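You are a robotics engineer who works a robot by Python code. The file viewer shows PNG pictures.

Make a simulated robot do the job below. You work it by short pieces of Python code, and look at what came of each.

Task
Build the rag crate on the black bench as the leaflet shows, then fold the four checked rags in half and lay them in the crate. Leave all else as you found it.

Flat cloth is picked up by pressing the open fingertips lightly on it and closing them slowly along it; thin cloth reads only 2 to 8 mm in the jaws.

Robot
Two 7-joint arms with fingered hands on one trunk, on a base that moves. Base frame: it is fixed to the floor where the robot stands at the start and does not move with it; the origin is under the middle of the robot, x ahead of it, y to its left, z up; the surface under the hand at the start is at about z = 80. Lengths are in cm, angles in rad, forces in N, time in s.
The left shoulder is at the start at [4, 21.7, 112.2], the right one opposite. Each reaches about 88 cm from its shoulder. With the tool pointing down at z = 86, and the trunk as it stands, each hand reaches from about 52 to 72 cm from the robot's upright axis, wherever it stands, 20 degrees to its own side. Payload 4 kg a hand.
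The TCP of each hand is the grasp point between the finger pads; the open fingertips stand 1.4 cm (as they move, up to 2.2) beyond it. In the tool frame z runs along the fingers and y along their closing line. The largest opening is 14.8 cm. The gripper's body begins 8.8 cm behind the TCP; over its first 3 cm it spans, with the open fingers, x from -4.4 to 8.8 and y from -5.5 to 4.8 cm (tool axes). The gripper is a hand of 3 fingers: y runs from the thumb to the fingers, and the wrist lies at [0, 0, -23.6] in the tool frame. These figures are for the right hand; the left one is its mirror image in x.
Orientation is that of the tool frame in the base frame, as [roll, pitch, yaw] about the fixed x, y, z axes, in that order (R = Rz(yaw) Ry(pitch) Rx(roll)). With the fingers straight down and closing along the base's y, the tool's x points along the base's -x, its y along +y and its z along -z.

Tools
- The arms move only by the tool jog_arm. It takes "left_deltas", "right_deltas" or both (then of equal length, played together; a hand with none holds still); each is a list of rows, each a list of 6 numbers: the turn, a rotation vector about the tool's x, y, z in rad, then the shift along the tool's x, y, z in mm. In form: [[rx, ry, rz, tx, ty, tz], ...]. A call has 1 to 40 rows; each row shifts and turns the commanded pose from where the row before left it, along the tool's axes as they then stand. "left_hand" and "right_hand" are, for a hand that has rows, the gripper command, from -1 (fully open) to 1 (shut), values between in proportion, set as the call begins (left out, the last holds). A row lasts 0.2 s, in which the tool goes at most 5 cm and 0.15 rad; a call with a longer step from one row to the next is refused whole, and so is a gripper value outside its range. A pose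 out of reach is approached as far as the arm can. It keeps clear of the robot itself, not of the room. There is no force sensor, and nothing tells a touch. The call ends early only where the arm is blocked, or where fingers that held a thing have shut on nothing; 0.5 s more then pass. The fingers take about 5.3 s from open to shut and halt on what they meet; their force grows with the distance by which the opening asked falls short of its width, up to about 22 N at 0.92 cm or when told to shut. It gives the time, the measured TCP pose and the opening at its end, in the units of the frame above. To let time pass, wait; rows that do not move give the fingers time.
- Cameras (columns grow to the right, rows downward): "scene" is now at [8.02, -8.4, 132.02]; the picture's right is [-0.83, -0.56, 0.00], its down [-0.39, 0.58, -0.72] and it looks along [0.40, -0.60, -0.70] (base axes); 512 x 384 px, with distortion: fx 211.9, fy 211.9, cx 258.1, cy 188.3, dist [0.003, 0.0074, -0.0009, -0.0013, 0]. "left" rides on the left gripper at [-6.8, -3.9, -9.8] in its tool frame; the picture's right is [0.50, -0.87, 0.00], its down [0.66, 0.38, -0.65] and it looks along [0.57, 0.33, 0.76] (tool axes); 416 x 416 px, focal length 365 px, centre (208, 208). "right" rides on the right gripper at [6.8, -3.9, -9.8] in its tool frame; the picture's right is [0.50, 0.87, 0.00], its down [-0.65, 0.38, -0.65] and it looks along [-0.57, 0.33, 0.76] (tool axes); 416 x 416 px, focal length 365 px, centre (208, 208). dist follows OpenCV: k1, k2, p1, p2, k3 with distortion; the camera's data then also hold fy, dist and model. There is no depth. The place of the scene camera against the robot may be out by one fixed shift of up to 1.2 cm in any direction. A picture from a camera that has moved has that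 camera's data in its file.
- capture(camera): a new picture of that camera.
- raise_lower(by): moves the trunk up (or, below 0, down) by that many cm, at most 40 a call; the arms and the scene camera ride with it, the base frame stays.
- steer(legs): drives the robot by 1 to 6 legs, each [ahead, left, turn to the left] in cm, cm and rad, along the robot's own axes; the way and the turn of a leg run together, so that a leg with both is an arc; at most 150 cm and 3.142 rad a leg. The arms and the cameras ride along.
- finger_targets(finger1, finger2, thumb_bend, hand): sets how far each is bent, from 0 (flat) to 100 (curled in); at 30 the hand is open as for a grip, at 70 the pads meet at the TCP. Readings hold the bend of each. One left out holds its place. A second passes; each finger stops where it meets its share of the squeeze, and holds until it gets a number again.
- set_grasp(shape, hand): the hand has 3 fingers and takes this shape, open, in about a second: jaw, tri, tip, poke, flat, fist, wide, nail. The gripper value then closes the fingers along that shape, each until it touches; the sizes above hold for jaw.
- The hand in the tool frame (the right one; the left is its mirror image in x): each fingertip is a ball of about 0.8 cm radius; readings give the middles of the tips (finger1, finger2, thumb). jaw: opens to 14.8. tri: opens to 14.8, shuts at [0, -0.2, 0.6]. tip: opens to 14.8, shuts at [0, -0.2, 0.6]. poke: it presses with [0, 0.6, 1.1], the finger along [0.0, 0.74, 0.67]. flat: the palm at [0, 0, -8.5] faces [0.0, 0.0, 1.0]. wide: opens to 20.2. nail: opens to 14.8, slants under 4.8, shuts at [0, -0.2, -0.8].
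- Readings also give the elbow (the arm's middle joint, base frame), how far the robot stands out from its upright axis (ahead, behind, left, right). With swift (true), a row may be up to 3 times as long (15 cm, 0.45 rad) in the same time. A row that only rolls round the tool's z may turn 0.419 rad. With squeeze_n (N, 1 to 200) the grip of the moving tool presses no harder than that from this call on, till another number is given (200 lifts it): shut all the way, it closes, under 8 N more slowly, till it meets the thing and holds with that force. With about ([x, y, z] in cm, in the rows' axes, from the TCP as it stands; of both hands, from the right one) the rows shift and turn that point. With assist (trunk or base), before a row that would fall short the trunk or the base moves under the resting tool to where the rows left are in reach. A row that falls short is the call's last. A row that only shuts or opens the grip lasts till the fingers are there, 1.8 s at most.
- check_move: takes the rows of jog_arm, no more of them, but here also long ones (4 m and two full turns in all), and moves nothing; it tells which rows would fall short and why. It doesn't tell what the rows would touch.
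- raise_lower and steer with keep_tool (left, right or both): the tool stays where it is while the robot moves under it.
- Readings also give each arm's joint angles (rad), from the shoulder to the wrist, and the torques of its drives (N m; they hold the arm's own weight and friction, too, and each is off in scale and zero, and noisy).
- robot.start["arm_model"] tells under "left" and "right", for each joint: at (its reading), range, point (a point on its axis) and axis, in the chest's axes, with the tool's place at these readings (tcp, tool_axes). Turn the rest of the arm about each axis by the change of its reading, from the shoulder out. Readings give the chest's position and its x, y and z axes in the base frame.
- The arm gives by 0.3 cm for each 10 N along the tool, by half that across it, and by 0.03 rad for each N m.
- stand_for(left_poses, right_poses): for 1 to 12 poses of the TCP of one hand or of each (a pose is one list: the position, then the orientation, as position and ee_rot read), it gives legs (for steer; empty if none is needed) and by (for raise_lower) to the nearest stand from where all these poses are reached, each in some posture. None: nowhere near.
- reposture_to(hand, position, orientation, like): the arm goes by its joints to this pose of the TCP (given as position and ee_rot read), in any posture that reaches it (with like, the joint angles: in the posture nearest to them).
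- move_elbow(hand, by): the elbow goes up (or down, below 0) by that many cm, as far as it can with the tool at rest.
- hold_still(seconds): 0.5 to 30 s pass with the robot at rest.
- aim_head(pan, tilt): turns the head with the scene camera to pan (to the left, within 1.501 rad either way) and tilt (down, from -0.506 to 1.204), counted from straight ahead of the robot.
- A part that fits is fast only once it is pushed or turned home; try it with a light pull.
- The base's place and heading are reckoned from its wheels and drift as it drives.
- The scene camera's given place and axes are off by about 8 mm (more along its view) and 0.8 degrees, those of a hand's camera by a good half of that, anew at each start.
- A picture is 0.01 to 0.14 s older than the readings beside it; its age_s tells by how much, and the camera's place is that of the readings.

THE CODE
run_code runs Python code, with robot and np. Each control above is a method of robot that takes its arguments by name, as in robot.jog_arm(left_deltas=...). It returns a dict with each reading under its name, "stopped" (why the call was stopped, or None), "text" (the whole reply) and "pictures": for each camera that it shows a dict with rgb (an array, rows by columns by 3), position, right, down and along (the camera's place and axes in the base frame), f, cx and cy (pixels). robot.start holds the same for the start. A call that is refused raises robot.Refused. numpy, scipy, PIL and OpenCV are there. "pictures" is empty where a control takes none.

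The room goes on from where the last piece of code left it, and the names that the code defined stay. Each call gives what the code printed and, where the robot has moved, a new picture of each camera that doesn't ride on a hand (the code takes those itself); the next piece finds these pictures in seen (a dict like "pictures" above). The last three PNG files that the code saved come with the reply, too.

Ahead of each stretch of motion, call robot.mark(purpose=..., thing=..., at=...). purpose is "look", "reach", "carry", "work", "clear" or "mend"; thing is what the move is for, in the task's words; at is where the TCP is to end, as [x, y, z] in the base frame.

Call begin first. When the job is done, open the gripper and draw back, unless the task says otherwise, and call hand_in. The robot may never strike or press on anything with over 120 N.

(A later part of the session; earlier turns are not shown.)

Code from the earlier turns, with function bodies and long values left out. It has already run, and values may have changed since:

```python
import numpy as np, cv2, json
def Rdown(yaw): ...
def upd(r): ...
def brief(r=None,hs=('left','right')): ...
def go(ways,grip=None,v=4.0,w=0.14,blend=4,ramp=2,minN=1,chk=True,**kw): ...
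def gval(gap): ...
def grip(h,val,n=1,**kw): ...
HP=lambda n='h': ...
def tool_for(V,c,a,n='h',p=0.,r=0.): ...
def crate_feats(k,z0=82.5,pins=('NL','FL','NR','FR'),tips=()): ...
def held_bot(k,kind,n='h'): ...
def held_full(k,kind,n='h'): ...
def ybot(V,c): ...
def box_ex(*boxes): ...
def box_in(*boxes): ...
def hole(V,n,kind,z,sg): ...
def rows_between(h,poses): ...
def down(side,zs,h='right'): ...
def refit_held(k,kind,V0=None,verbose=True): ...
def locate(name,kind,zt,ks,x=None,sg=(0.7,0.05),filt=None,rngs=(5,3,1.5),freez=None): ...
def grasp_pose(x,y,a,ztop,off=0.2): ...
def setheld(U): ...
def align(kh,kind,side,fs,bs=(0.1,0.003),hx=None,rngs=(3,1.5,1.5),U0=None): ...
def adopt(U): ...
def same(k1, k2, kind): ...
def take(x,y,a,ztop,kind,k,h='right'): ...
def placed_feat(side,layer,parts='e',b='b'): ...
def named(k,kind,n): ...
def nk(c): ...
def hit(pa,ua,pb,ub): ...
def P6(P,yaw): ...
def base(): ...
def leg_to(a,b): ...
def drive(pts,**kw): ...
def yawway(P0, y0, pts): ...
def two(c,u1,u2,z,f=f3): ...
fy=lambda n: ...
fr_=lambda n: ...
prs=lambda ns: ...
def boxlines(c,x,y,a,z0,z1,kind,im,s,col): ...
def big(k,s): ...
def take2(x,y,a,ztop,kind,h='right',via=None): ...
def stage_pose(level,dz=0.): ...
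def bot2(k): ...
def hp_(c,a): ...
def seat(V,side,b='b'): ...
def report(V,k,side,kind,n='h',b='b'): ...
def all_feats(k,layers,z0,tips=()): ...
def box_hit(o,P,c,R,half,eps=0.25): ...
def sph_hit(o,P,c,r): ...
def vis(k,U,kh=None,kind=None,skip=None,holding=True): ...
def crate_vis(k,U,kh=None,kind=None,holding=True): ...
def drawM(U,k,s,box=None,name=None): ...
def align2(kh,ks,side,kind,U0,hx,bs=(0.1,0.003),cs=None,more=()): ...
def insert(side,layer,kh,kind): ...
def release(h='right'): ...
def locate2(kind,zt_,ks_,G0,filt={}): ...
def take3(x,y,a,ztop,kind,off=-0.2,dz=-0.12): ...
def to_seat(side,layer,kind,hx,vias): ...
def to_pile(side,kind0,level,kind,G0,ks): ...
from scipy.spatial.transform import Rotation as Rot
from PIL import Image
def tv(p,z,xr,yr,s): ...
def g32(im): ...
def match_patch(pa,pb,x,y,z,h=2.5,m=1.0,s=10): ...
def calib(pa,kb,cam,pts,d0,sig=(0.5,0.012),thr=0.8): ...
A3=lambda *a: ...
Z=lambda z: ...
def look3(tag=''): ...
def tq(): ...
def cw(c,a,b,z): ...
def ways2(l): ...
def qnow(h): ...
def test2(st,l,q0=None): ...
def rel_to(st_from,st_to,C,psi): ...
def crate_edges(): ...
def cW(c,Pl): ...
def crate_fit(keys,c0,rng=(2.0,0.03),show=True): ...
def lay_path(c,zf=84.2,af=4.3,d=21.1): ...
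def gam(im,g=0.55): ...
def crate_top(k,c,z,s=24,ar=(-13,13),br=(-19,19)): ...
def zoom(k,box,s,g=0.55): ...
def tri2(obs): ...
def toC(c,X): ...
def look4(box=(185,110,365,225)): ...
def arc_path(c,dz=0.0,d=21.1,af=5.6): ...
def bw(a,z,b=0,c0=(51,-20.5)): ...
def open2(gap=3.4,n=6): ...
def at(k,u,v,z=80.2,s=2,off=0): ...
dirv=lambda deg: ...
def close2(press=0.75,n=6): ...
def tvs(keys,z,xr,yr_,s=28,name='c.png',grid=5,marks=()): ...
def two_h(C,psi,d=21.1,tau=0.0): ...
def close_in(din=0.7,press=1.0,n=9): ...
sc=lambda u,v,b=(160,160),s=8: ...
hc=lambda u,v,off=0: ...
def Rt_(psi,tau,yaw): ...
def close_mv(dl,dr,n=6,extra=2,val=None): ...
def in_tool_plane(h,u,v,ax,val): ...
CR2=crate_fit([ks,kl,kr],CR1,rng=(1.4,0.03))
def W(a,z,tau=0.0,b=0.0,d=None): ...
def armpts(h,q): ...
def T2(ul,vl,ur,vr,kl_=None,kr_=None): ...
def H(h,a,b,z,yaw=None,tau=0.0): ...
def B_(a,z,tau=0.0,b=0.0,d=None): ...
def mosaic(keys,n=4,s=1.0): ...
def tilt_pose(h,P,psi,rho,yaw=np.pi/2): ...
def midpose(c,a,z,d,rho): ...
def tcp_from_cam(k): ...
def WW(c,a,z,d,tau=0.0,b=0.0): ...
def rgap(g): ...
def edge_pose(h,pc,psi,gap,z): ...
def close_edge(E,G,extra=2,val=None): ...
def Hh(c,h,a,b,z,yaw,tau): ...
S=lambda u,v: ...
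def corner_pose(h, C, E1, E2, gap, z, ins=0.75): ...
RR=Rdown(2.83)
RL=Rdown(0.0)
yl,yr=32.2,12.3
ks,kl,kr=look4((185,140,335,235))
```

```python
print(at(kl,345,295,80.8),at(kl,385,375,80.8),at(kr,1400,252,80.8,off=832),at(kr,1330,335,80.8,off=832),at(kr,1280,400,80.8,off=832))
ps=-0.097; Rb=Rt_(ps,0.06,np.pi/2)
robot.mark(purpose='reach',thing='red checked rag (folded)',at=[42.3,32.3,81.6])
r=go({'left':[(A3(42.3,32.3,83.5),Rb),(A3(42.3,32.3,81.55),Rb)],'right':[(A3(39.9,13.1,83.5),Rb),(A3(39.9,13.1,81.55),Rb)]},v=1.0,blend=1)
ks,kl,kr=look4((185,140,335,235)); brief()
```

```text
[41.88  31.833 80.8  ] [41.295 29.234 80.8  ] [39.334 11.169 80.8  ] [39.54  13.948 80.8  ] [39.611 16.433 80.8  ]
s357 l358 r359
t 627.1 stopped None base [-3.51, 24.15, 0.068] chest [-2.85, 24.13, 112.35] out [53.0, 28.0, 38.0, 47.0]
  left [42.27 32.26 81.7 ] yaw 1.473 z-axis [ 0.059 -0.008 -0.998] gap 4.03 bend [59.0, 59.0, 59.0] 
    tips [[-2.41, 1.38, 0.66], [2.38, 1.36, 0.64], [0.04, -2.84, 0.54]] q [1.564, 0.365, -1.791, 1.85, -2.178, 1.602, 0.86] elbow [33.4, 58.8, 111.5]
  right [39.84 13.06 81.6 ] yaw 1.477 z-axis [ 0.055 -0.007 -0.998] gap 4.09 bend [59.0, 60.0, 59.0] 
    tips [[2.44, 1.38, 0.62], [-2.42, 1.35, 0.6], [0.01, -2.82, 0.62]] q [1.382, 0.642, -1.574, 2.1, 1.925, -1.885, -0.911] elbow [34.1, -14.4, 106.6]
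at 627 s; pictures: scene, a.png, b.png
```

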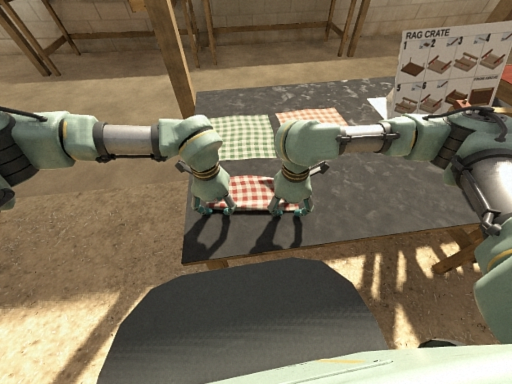

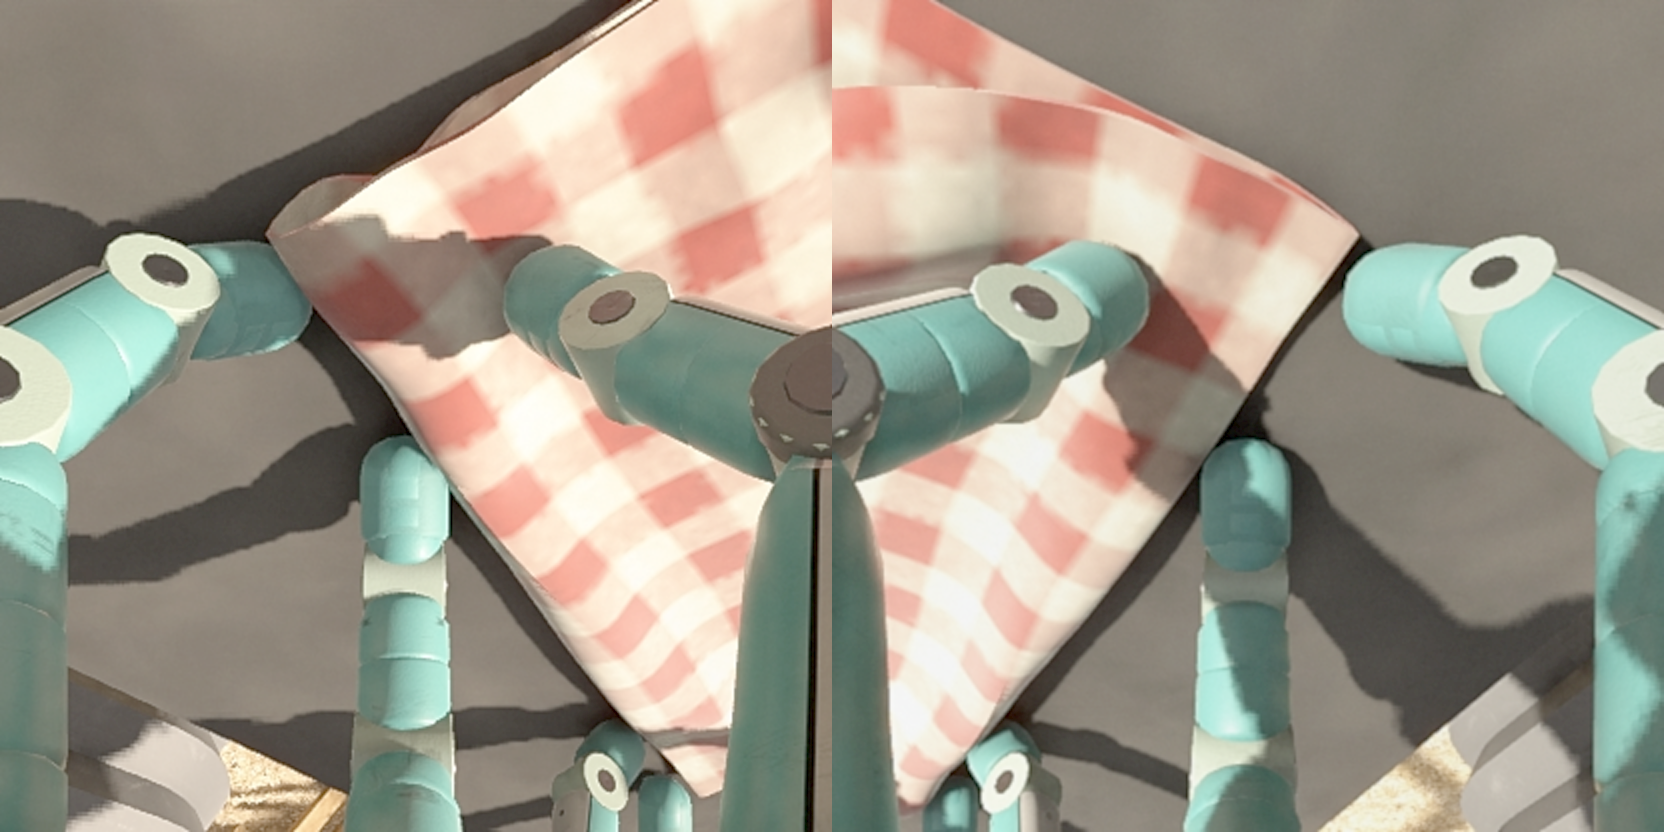

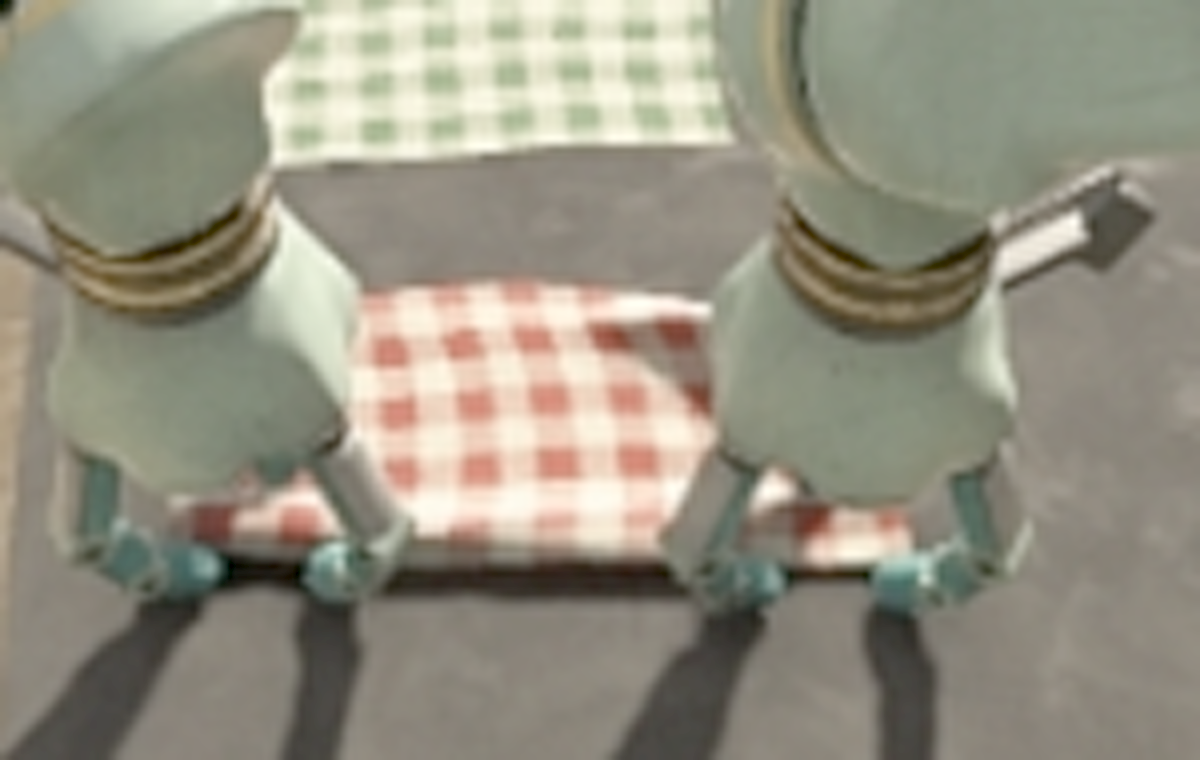

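```python
r=close_mv((0.5,-0.05,0),(0.6,-0.06,0),n=6,extra=3)
ks,kl,kr=look4((185,140,335,235)); brief()
```

```text
s360 l361 r362
t 629.4 stopped None base [-3.51, 24.15, 0.066] chest [-2.96, 24.17, 112.35] out [53.0, 28.0, 38.0, 47.0]
  left [42.7  32.22 81.88] yaw 1.472 z-axis [ 0.059 -0.008 -0.998] gap 0.0 bend [67.0, 67.0, 70.0] 
    tips [[-0.96, 0.74, 0.89], [1.04, 0.68, 0.74], [0.01, -0.62, 0.62]] q [1.566, 0.36, -1.789, 1.827, -2.169, 1.602, 0.841] elbow [33.5, 58.7, 111.6]
  right [40.46 13.08 81.76] yaw 1.477 z-axis [ 0.055 -0.007 -0.998] gap 0.0 bend [68.0, 71.0, 70.0] 
    tips [[0.71, 0.61, 0.79], [-0.31, 0.55, 0.59], [-0.01, -0.78, 0.72]] q [1.384, 0.641, -1.566, 2.073, 1.93, -1.883, -0.937] elbow [34.1, -14.3, 106.7]
at 629 s; pictures: scene, a.png, b.png
```

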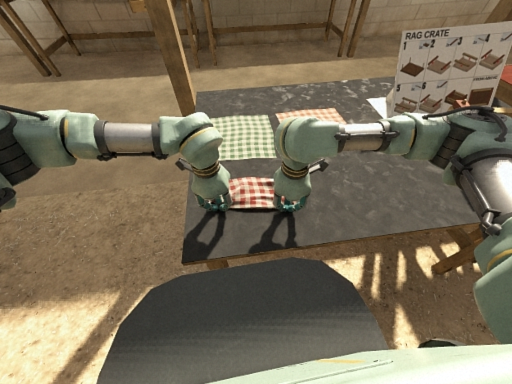

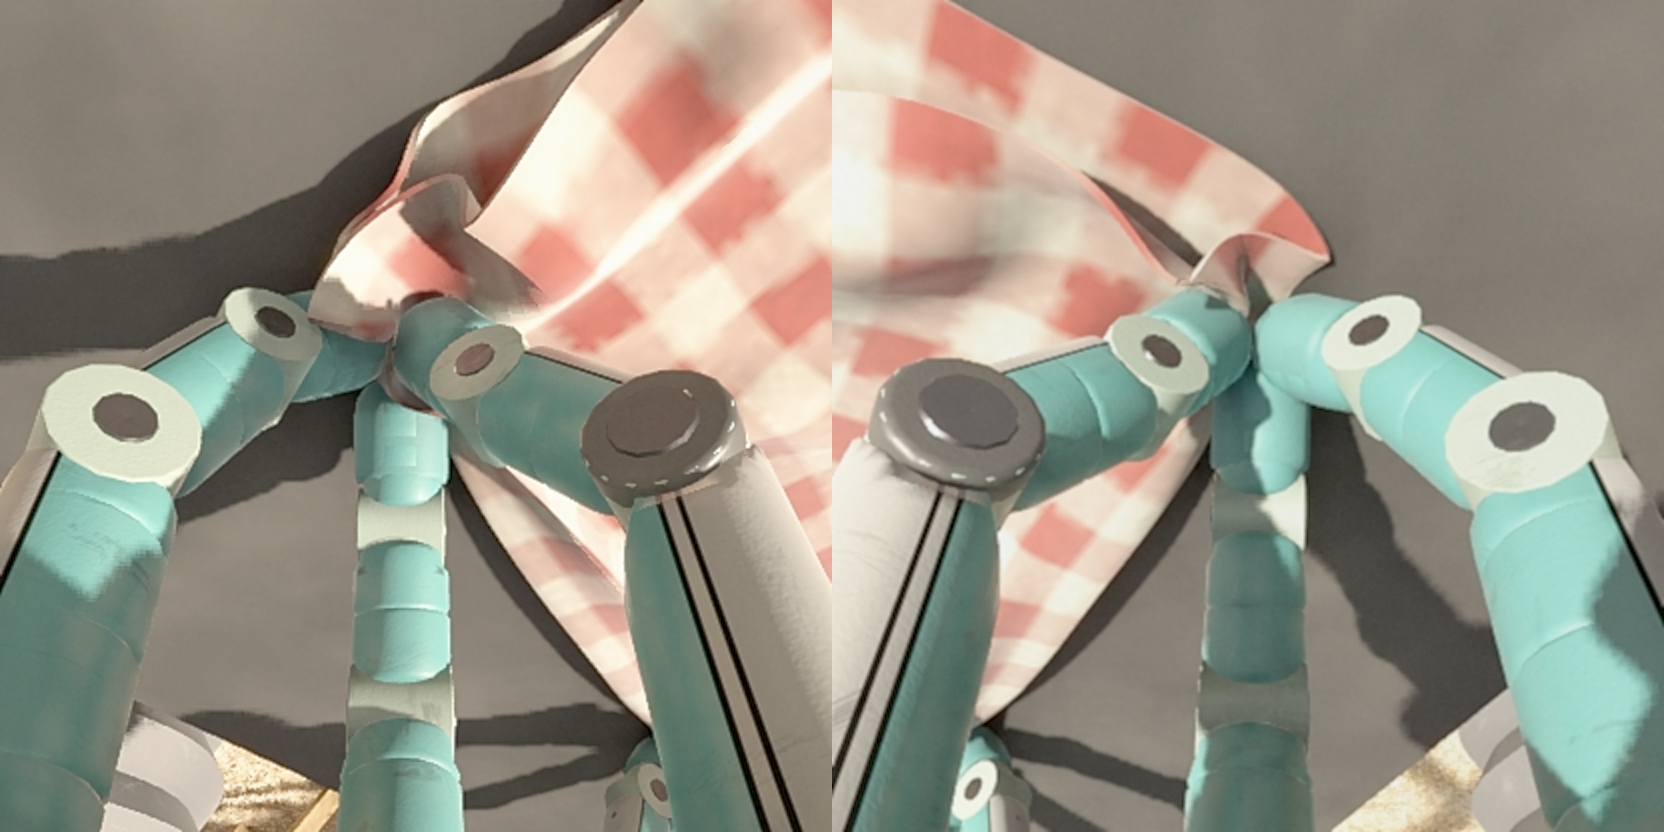

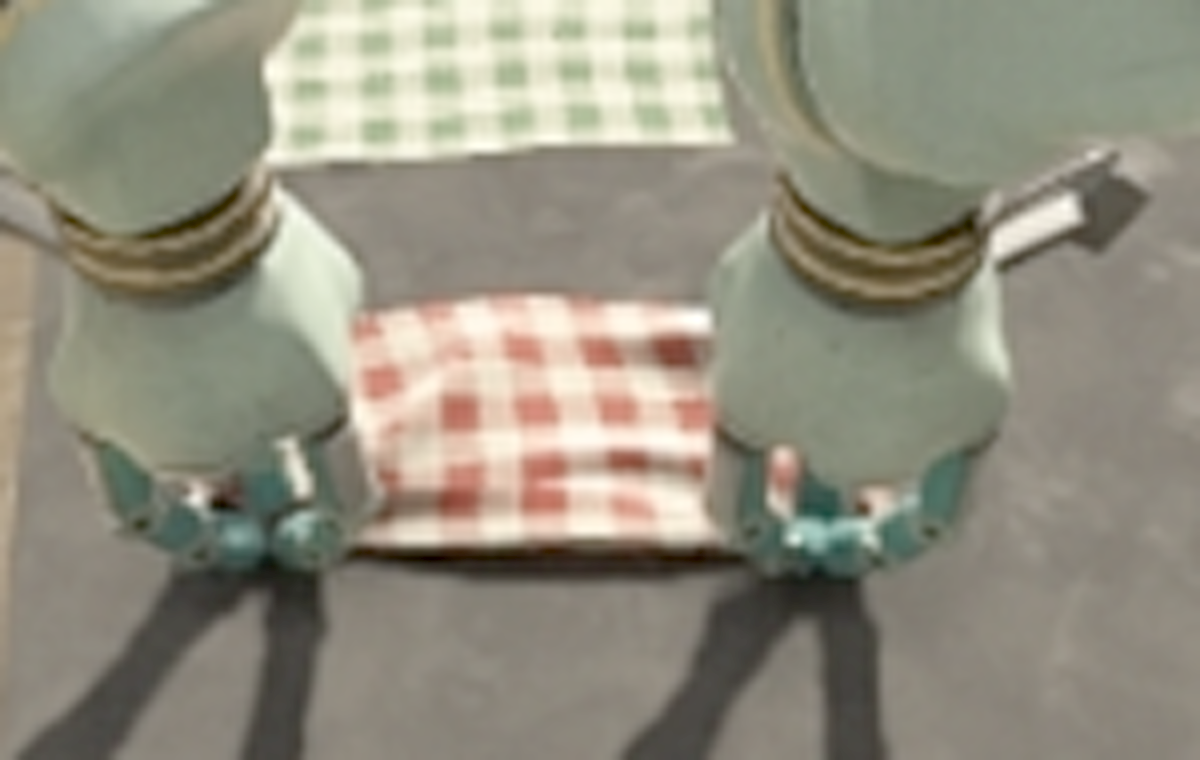

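```python
robot.mark(purpose='carry',thing='red checked rag (folded)',at=[43.5,32.2,85.0])
r=go({'left':[(A3(43.3,32.2,85.0),Rb)],'right':[(A3(41.0,13.0,84.9),Rb)]},v=0.8)
ks,kl,kr=look4((185,140,335,235)); brief()
```

```text
s363 l364 r365
t 631.0 stopped None base [-3.5, 24.15, 0.068] chest [-2.79, 24.14, 112.34] out [54.0, 28.0, 38.0, 47.0]
  left [43.33 32.18 84.65] yaw 1.473 z-axis [ 0.059 -0.008 -0.998] gap 0.0 bend [67.0, 67.0, 70.0] 
    tips [[-0.74, 0.78, 0.76], [1.04, 0.68, 0.74], [0.01, -0.62, 0.62]] q [1.62, 0.36, -1.765, 1.824, -2.124, 1.637, 0.81] elbow [33.5, 58.7, 113.5]
  right [41.03 12.95 84.68] yaw 1.468 z-axis [ 0.062 -0.006 -0.998] gap 0.0 bend [68.0, 71.0, 70.0] 
    tips [[0.71, 0.61, 0.79], [-0.31, 0.47, 0.46], [-0.01, -0.78, 0.72]] q [1.463, 0.644, -1.566, 2.082, 2.011, -1.902, -0.916] elbow [34.4, -14.4, 109.1]
at 632 s; pictures: scene, a.png, b.png
```

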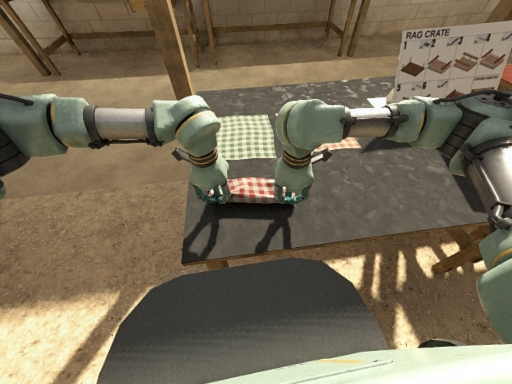

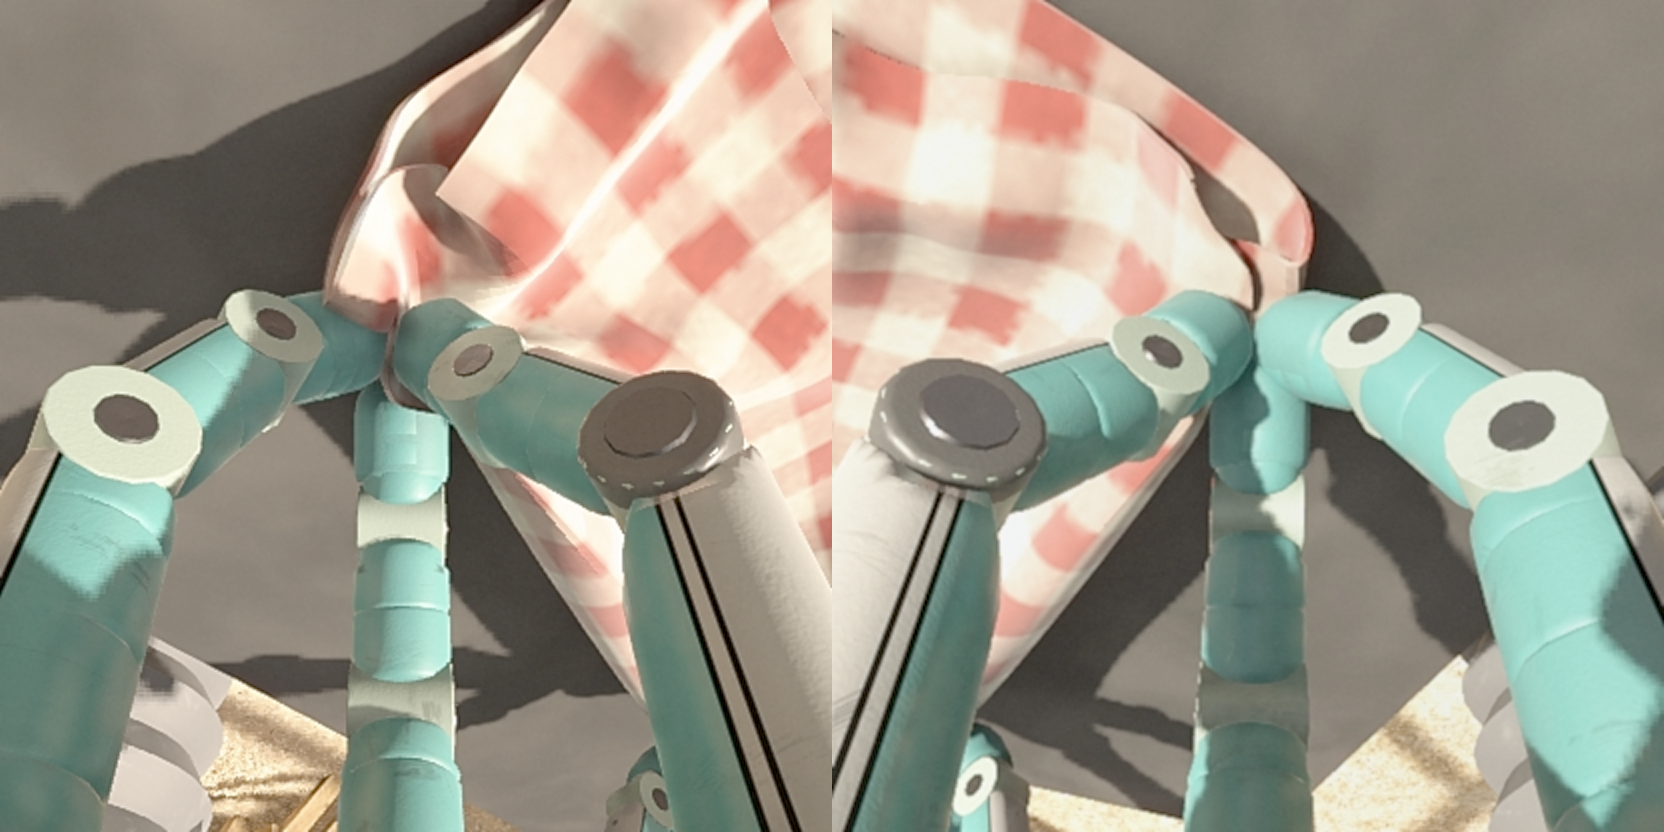

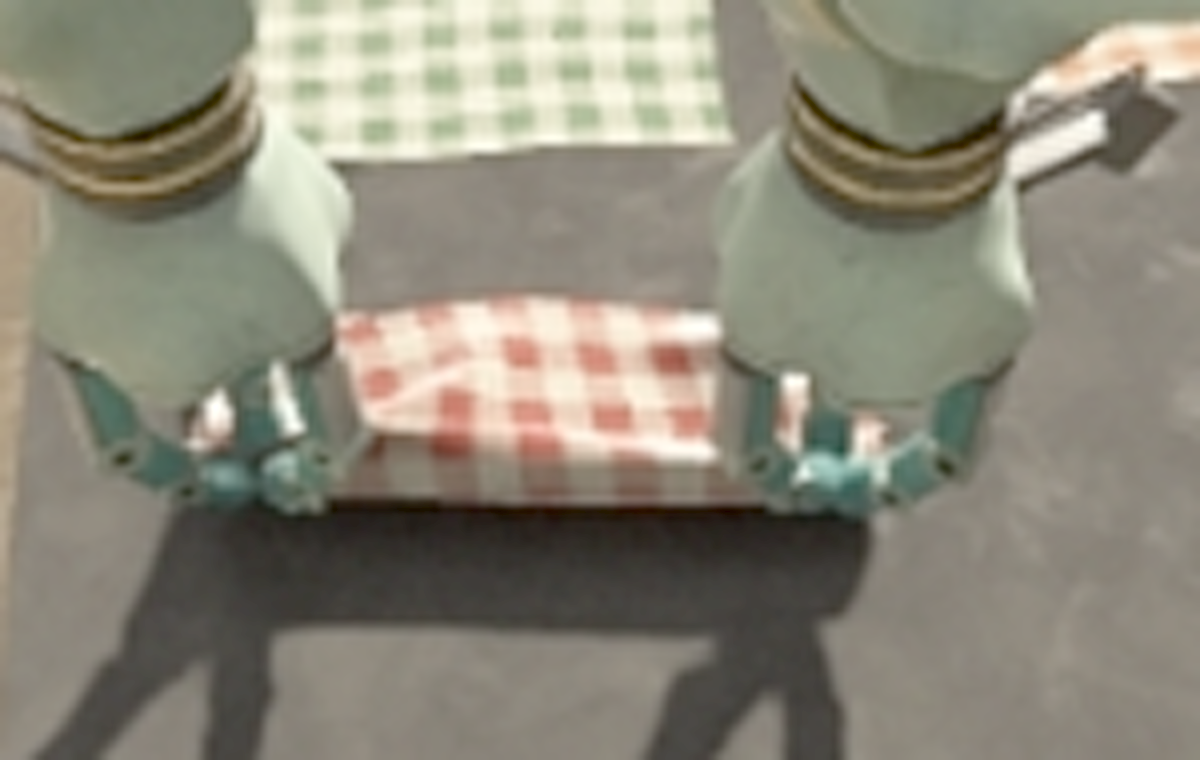

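```python
YL=YR=np.pi/2
STAND=np.array([6.4,-39.7,-0.345])
def carry_pose(a,z,d,tau=0.0,b=0.0,c=None):
    c=CR2 if c is None else c
    P=cw(c,a,b,z); B=base()
    q=Rot.from_euler('z',-STAND[2]).apply(P-A3(STAND[0],STAND[1],0))
    return (Rot.from_euler('z',B[2]).apply(q)+A3(B[0],B[1],0), c[2]-STAND[2]+B[2], d, tau)
cp=carry_pose(4.0,108.0,19.6,0.1); print(cp)
robot.mark(purpose='carry',thing='red checked rag (folded)',at=[float(x) for x in cp[0]])
r=go(ways2([(A3(45.5,22.5,92.0),-0.1,19.5,0.06),(A3(48.5,22.2,99.0),-0.03,19.6,0.08),cp]),v=2.5)
ks,kl,kr=look4((185,60,335,205)); brief()
```

```text
(array([ 53.946,  21.306, 108.   ]), np.float64(0.1749084505249337), 19.6, 0.1)
s366 l367 r368
t 635.8 stopped None base [-3.51, 24.15, 0.066] chest [-2.74, 24.13, 112.17] out [64.0, 28.0, 32.0, 43.0]
  left [ 52.29  30.88 108.07] yaw 1.748 z-axis [ 0.099  0.02  -0.995] gap 0.0 bend [68.0, 67.0, 70.0] 
    tips [[-0.74, 0.78, 0.76], [1.04, 0.68, 0.74], [0.01, -0.62, 0.62]] q [2.032, 0.175, -1.719, 1.239, -1.868, 1.977, 0.499] elbow [31.6, 51.8, 128.1]
  right [ 55.61  11.66 108.01] yaw 1.749 z-axis [ 0.097  0.022 -0.995] gap 0.0 bend [68.0, 71.0, 70.0] 
    tips [[0.71, 0.61, 0.79], [-0.32, 0.34, 0.46], [-0.01, -0.78, 0.72]] q [1.859, 0.473, -1.422, 1.321, 2.529, -2.302, -1.527] elbow [35.5, -8.7, 122.3]
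at 636 s; pictures: scene, a.png, b.png
```

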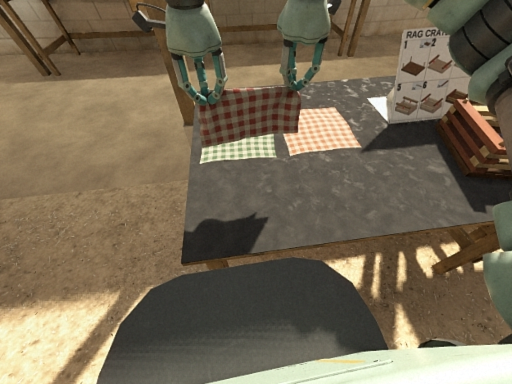

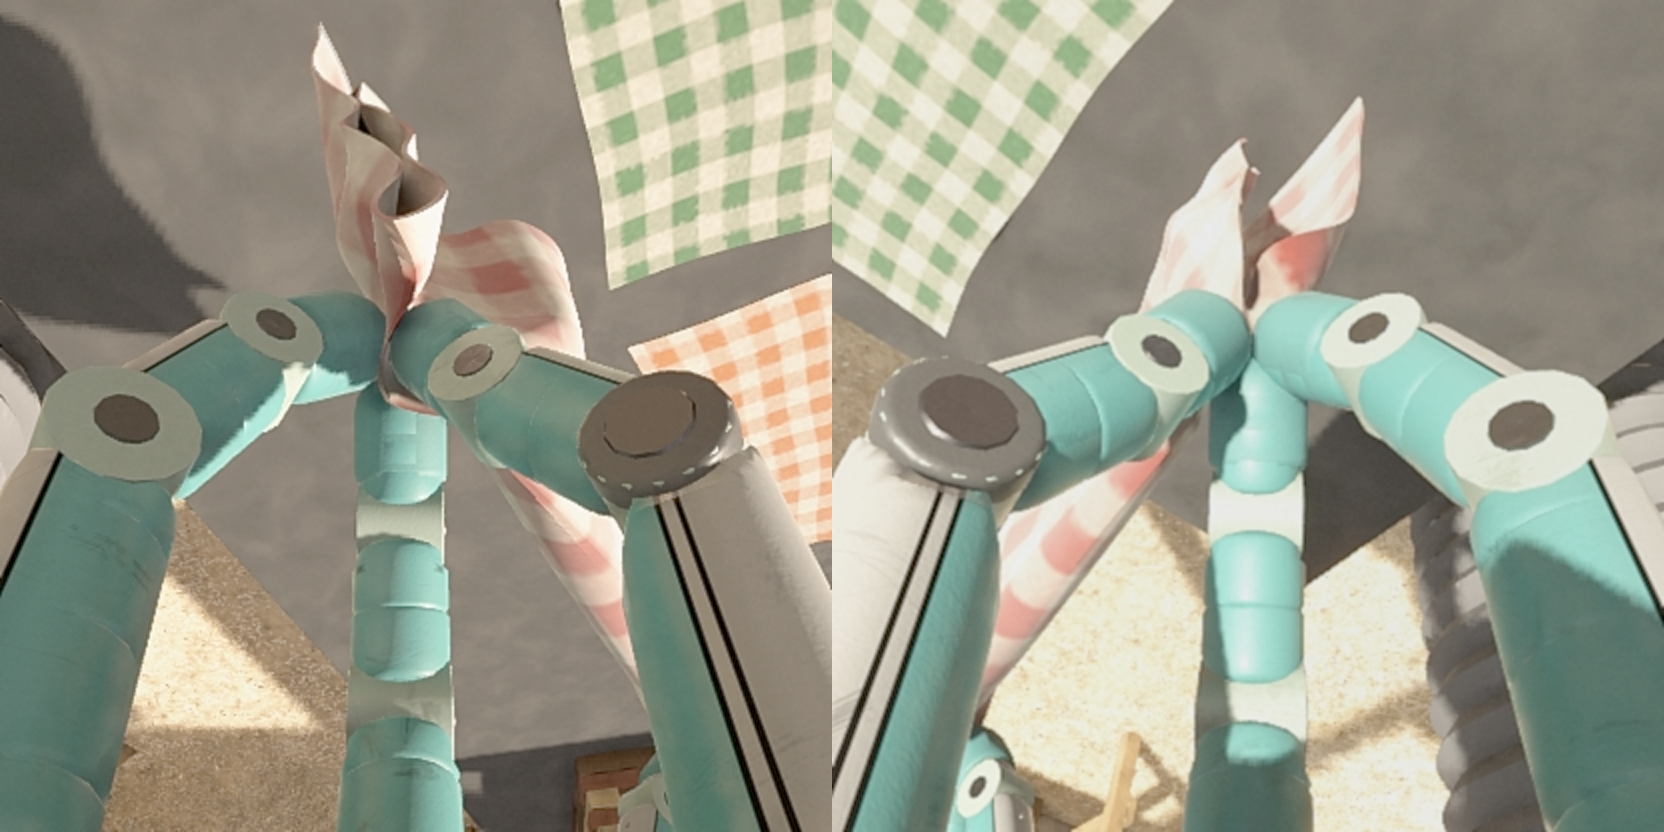

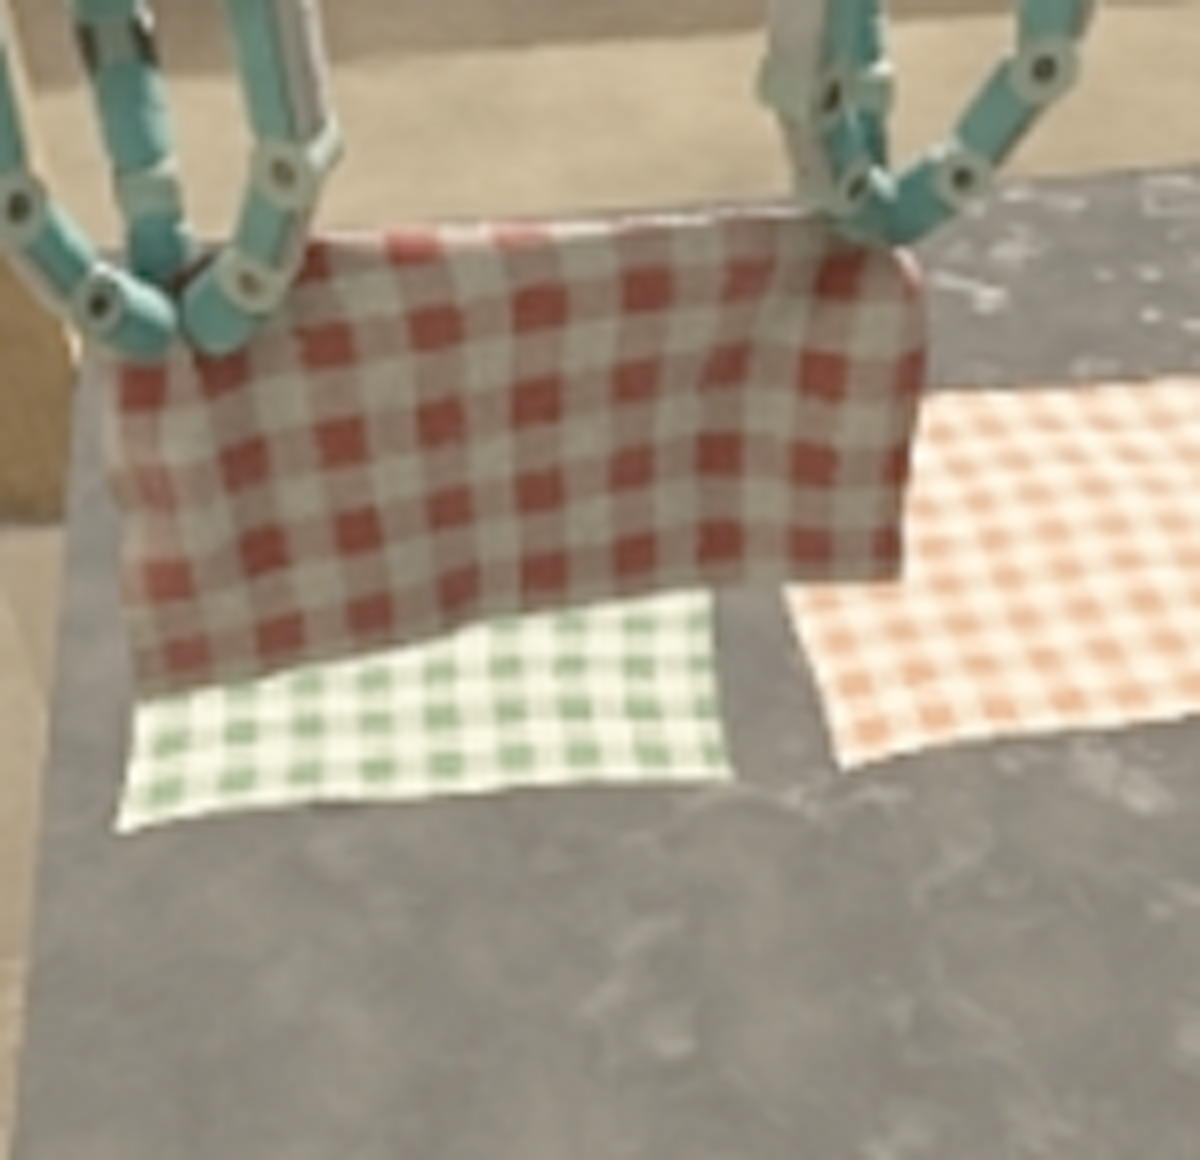

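```python
robot.mark(purpose='carry',thing='red checked rag (folded)',at=[float(x) for x in cw(CR2,4.0,0,108)])
r=drive([tuple(STAND)])
brief(); ks,kl,kr=look3()
```

```text
[[ 18.824 -62.289  -0.411]]
t 640.5 stopped None base [6.93, -37.94, -0.331] chest [7.36, -38.42, 112.17] out [64.0, 28.0, 32.0, 43.0]
  left [ 60.63 -53.73 107.99] yaw 1.346 z-axis [ 0.097 -0.02  -0.995] gap 0.0 bend [68.0, 67.0, 70.0] 
    tips [[-0.74, 0.78, 0.76], [1.04, 0.68, 0.74], [0.01, -0.62, 0.62]] q [2.032, 0.175, -1.719, 1.241, -1.869, 1.977, 0.501] elbow [49.9, -26.3, 128.1]
  right [ 56.18 -72.76 107.99] yaw 1.346 z-axis [ 0.098 -0.017 -0.995] gap 0.0 bend [68.0, 71.0, 70.0] 
    tips [[0.71, 0.61, 0.79], [-0.31, 0.56, 0.49], [-0.01, -0.78, 0.72]] q [1.859, 0.473, -1.422, 1.321, 2.527, -2.3, -1.527] elbow [29.7, -83.6, 122.3]
s369 l370 r371
at 641 s; pictures: scene, a.png, b.png
```

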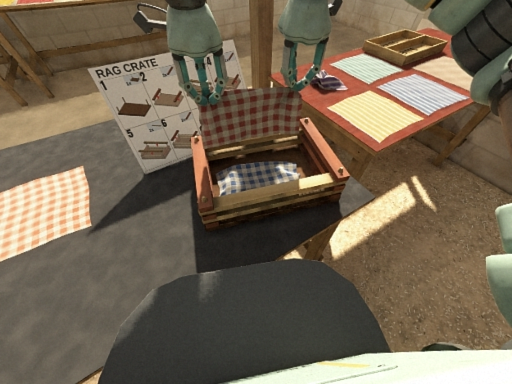

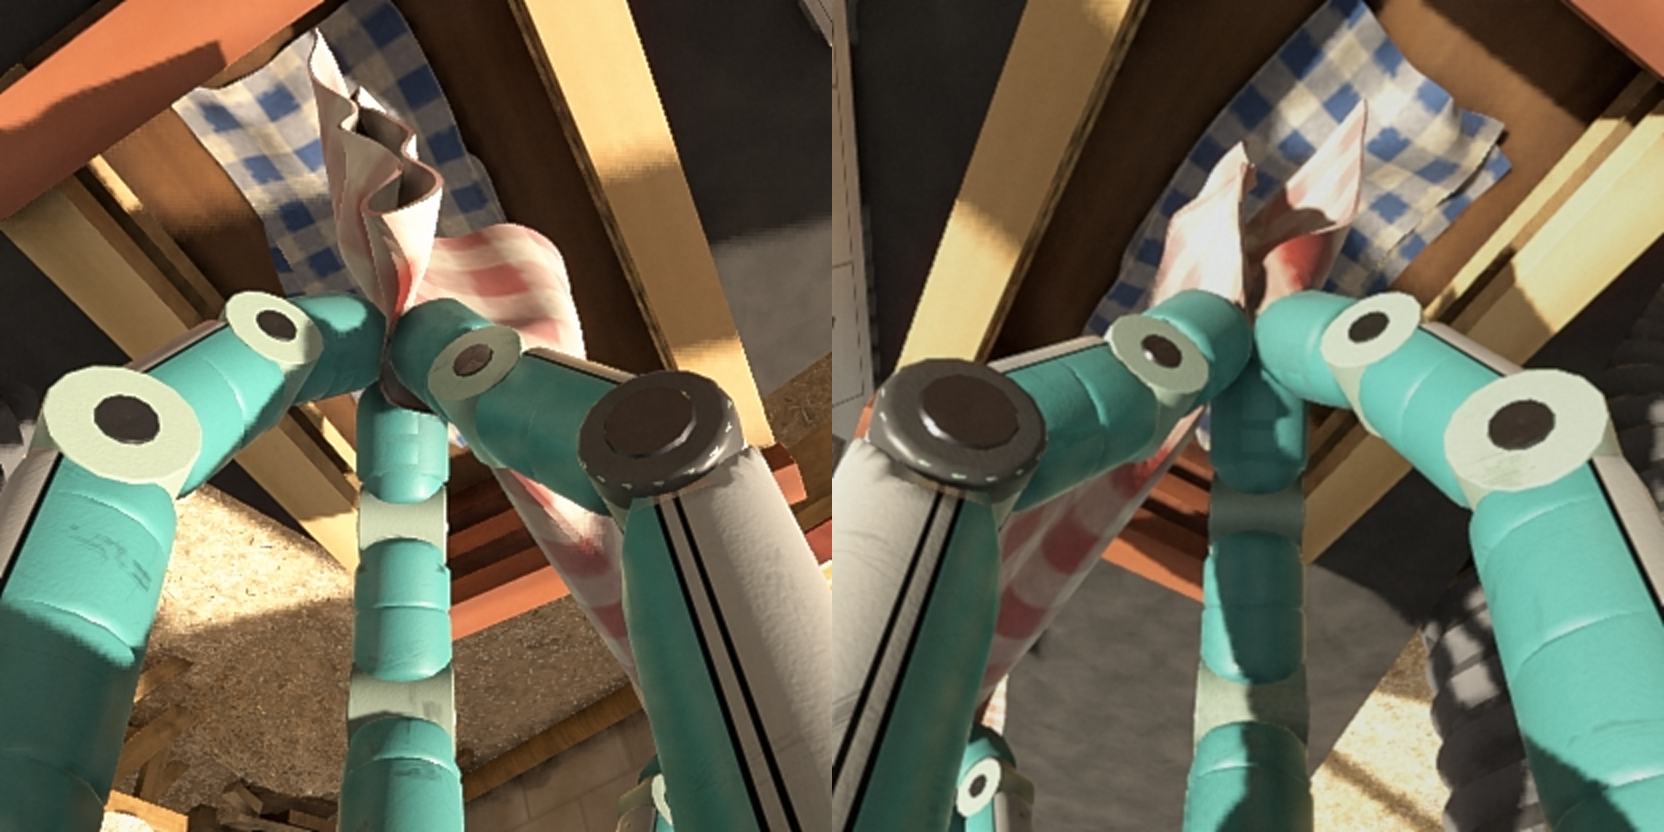

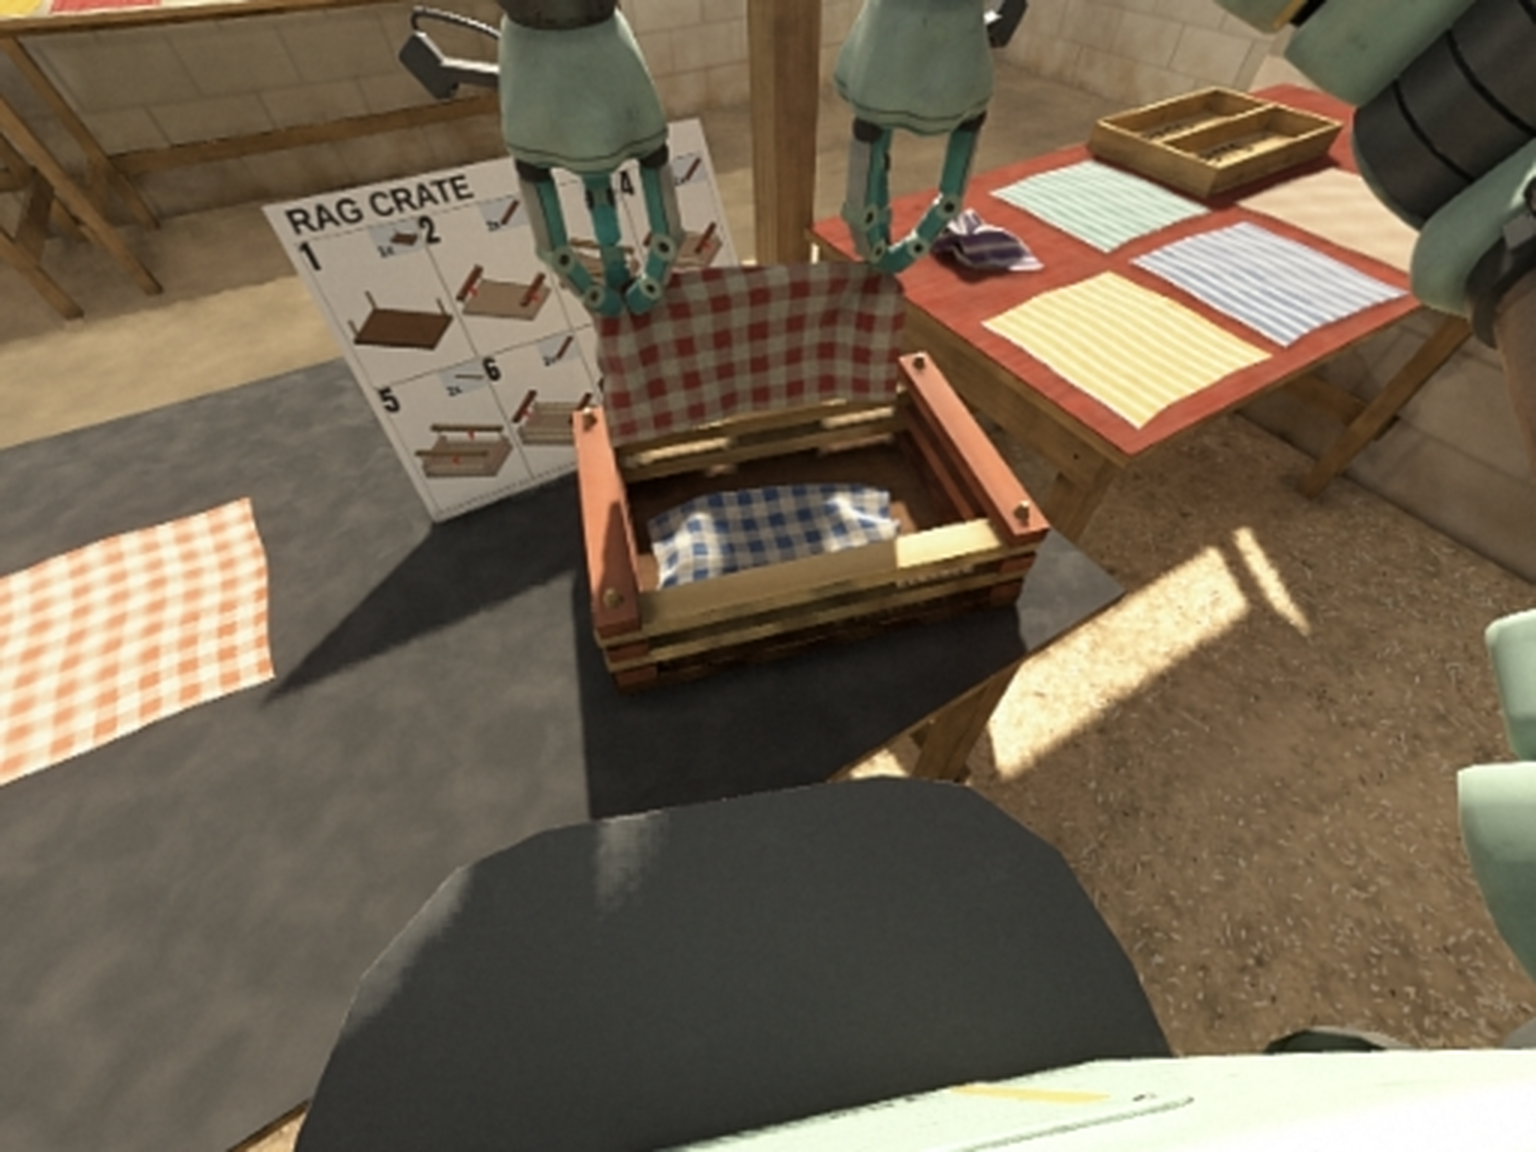

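```python
ks,kl,kr=nk('scene'),nk('left'),nk('right')
CRn=crate_fit([ks,kl,kr],CR2)
Image.fromarray(np.hstack([zoom(k,(0,0,416,416),2,0.7) for k in (kl,kr)])).save('a.png')
Image.fromarray(zoom(ks,(185,70,335,205),8,0.6)).save('b.png'); print(ks,kl,kr,CRn)
```

```text
[(np.float64(244.0), array([ 55.063, -64.491,  -0.226])), (np.float64(244.0), array([ 55.063, -64.491,  -0.226])), (np.float64(244.0), array([ 55.063, -64.49 ,  -0.226])), (np.float64(243.9), array([ 55.059, -64.491,  -0.226]))] shift [ 1.076 -0.073  0.012]
s372 l373 r374 [ 55.063 -64.491  -0.226]
at 641 s; pictures: c.png, a.png, b.png
```

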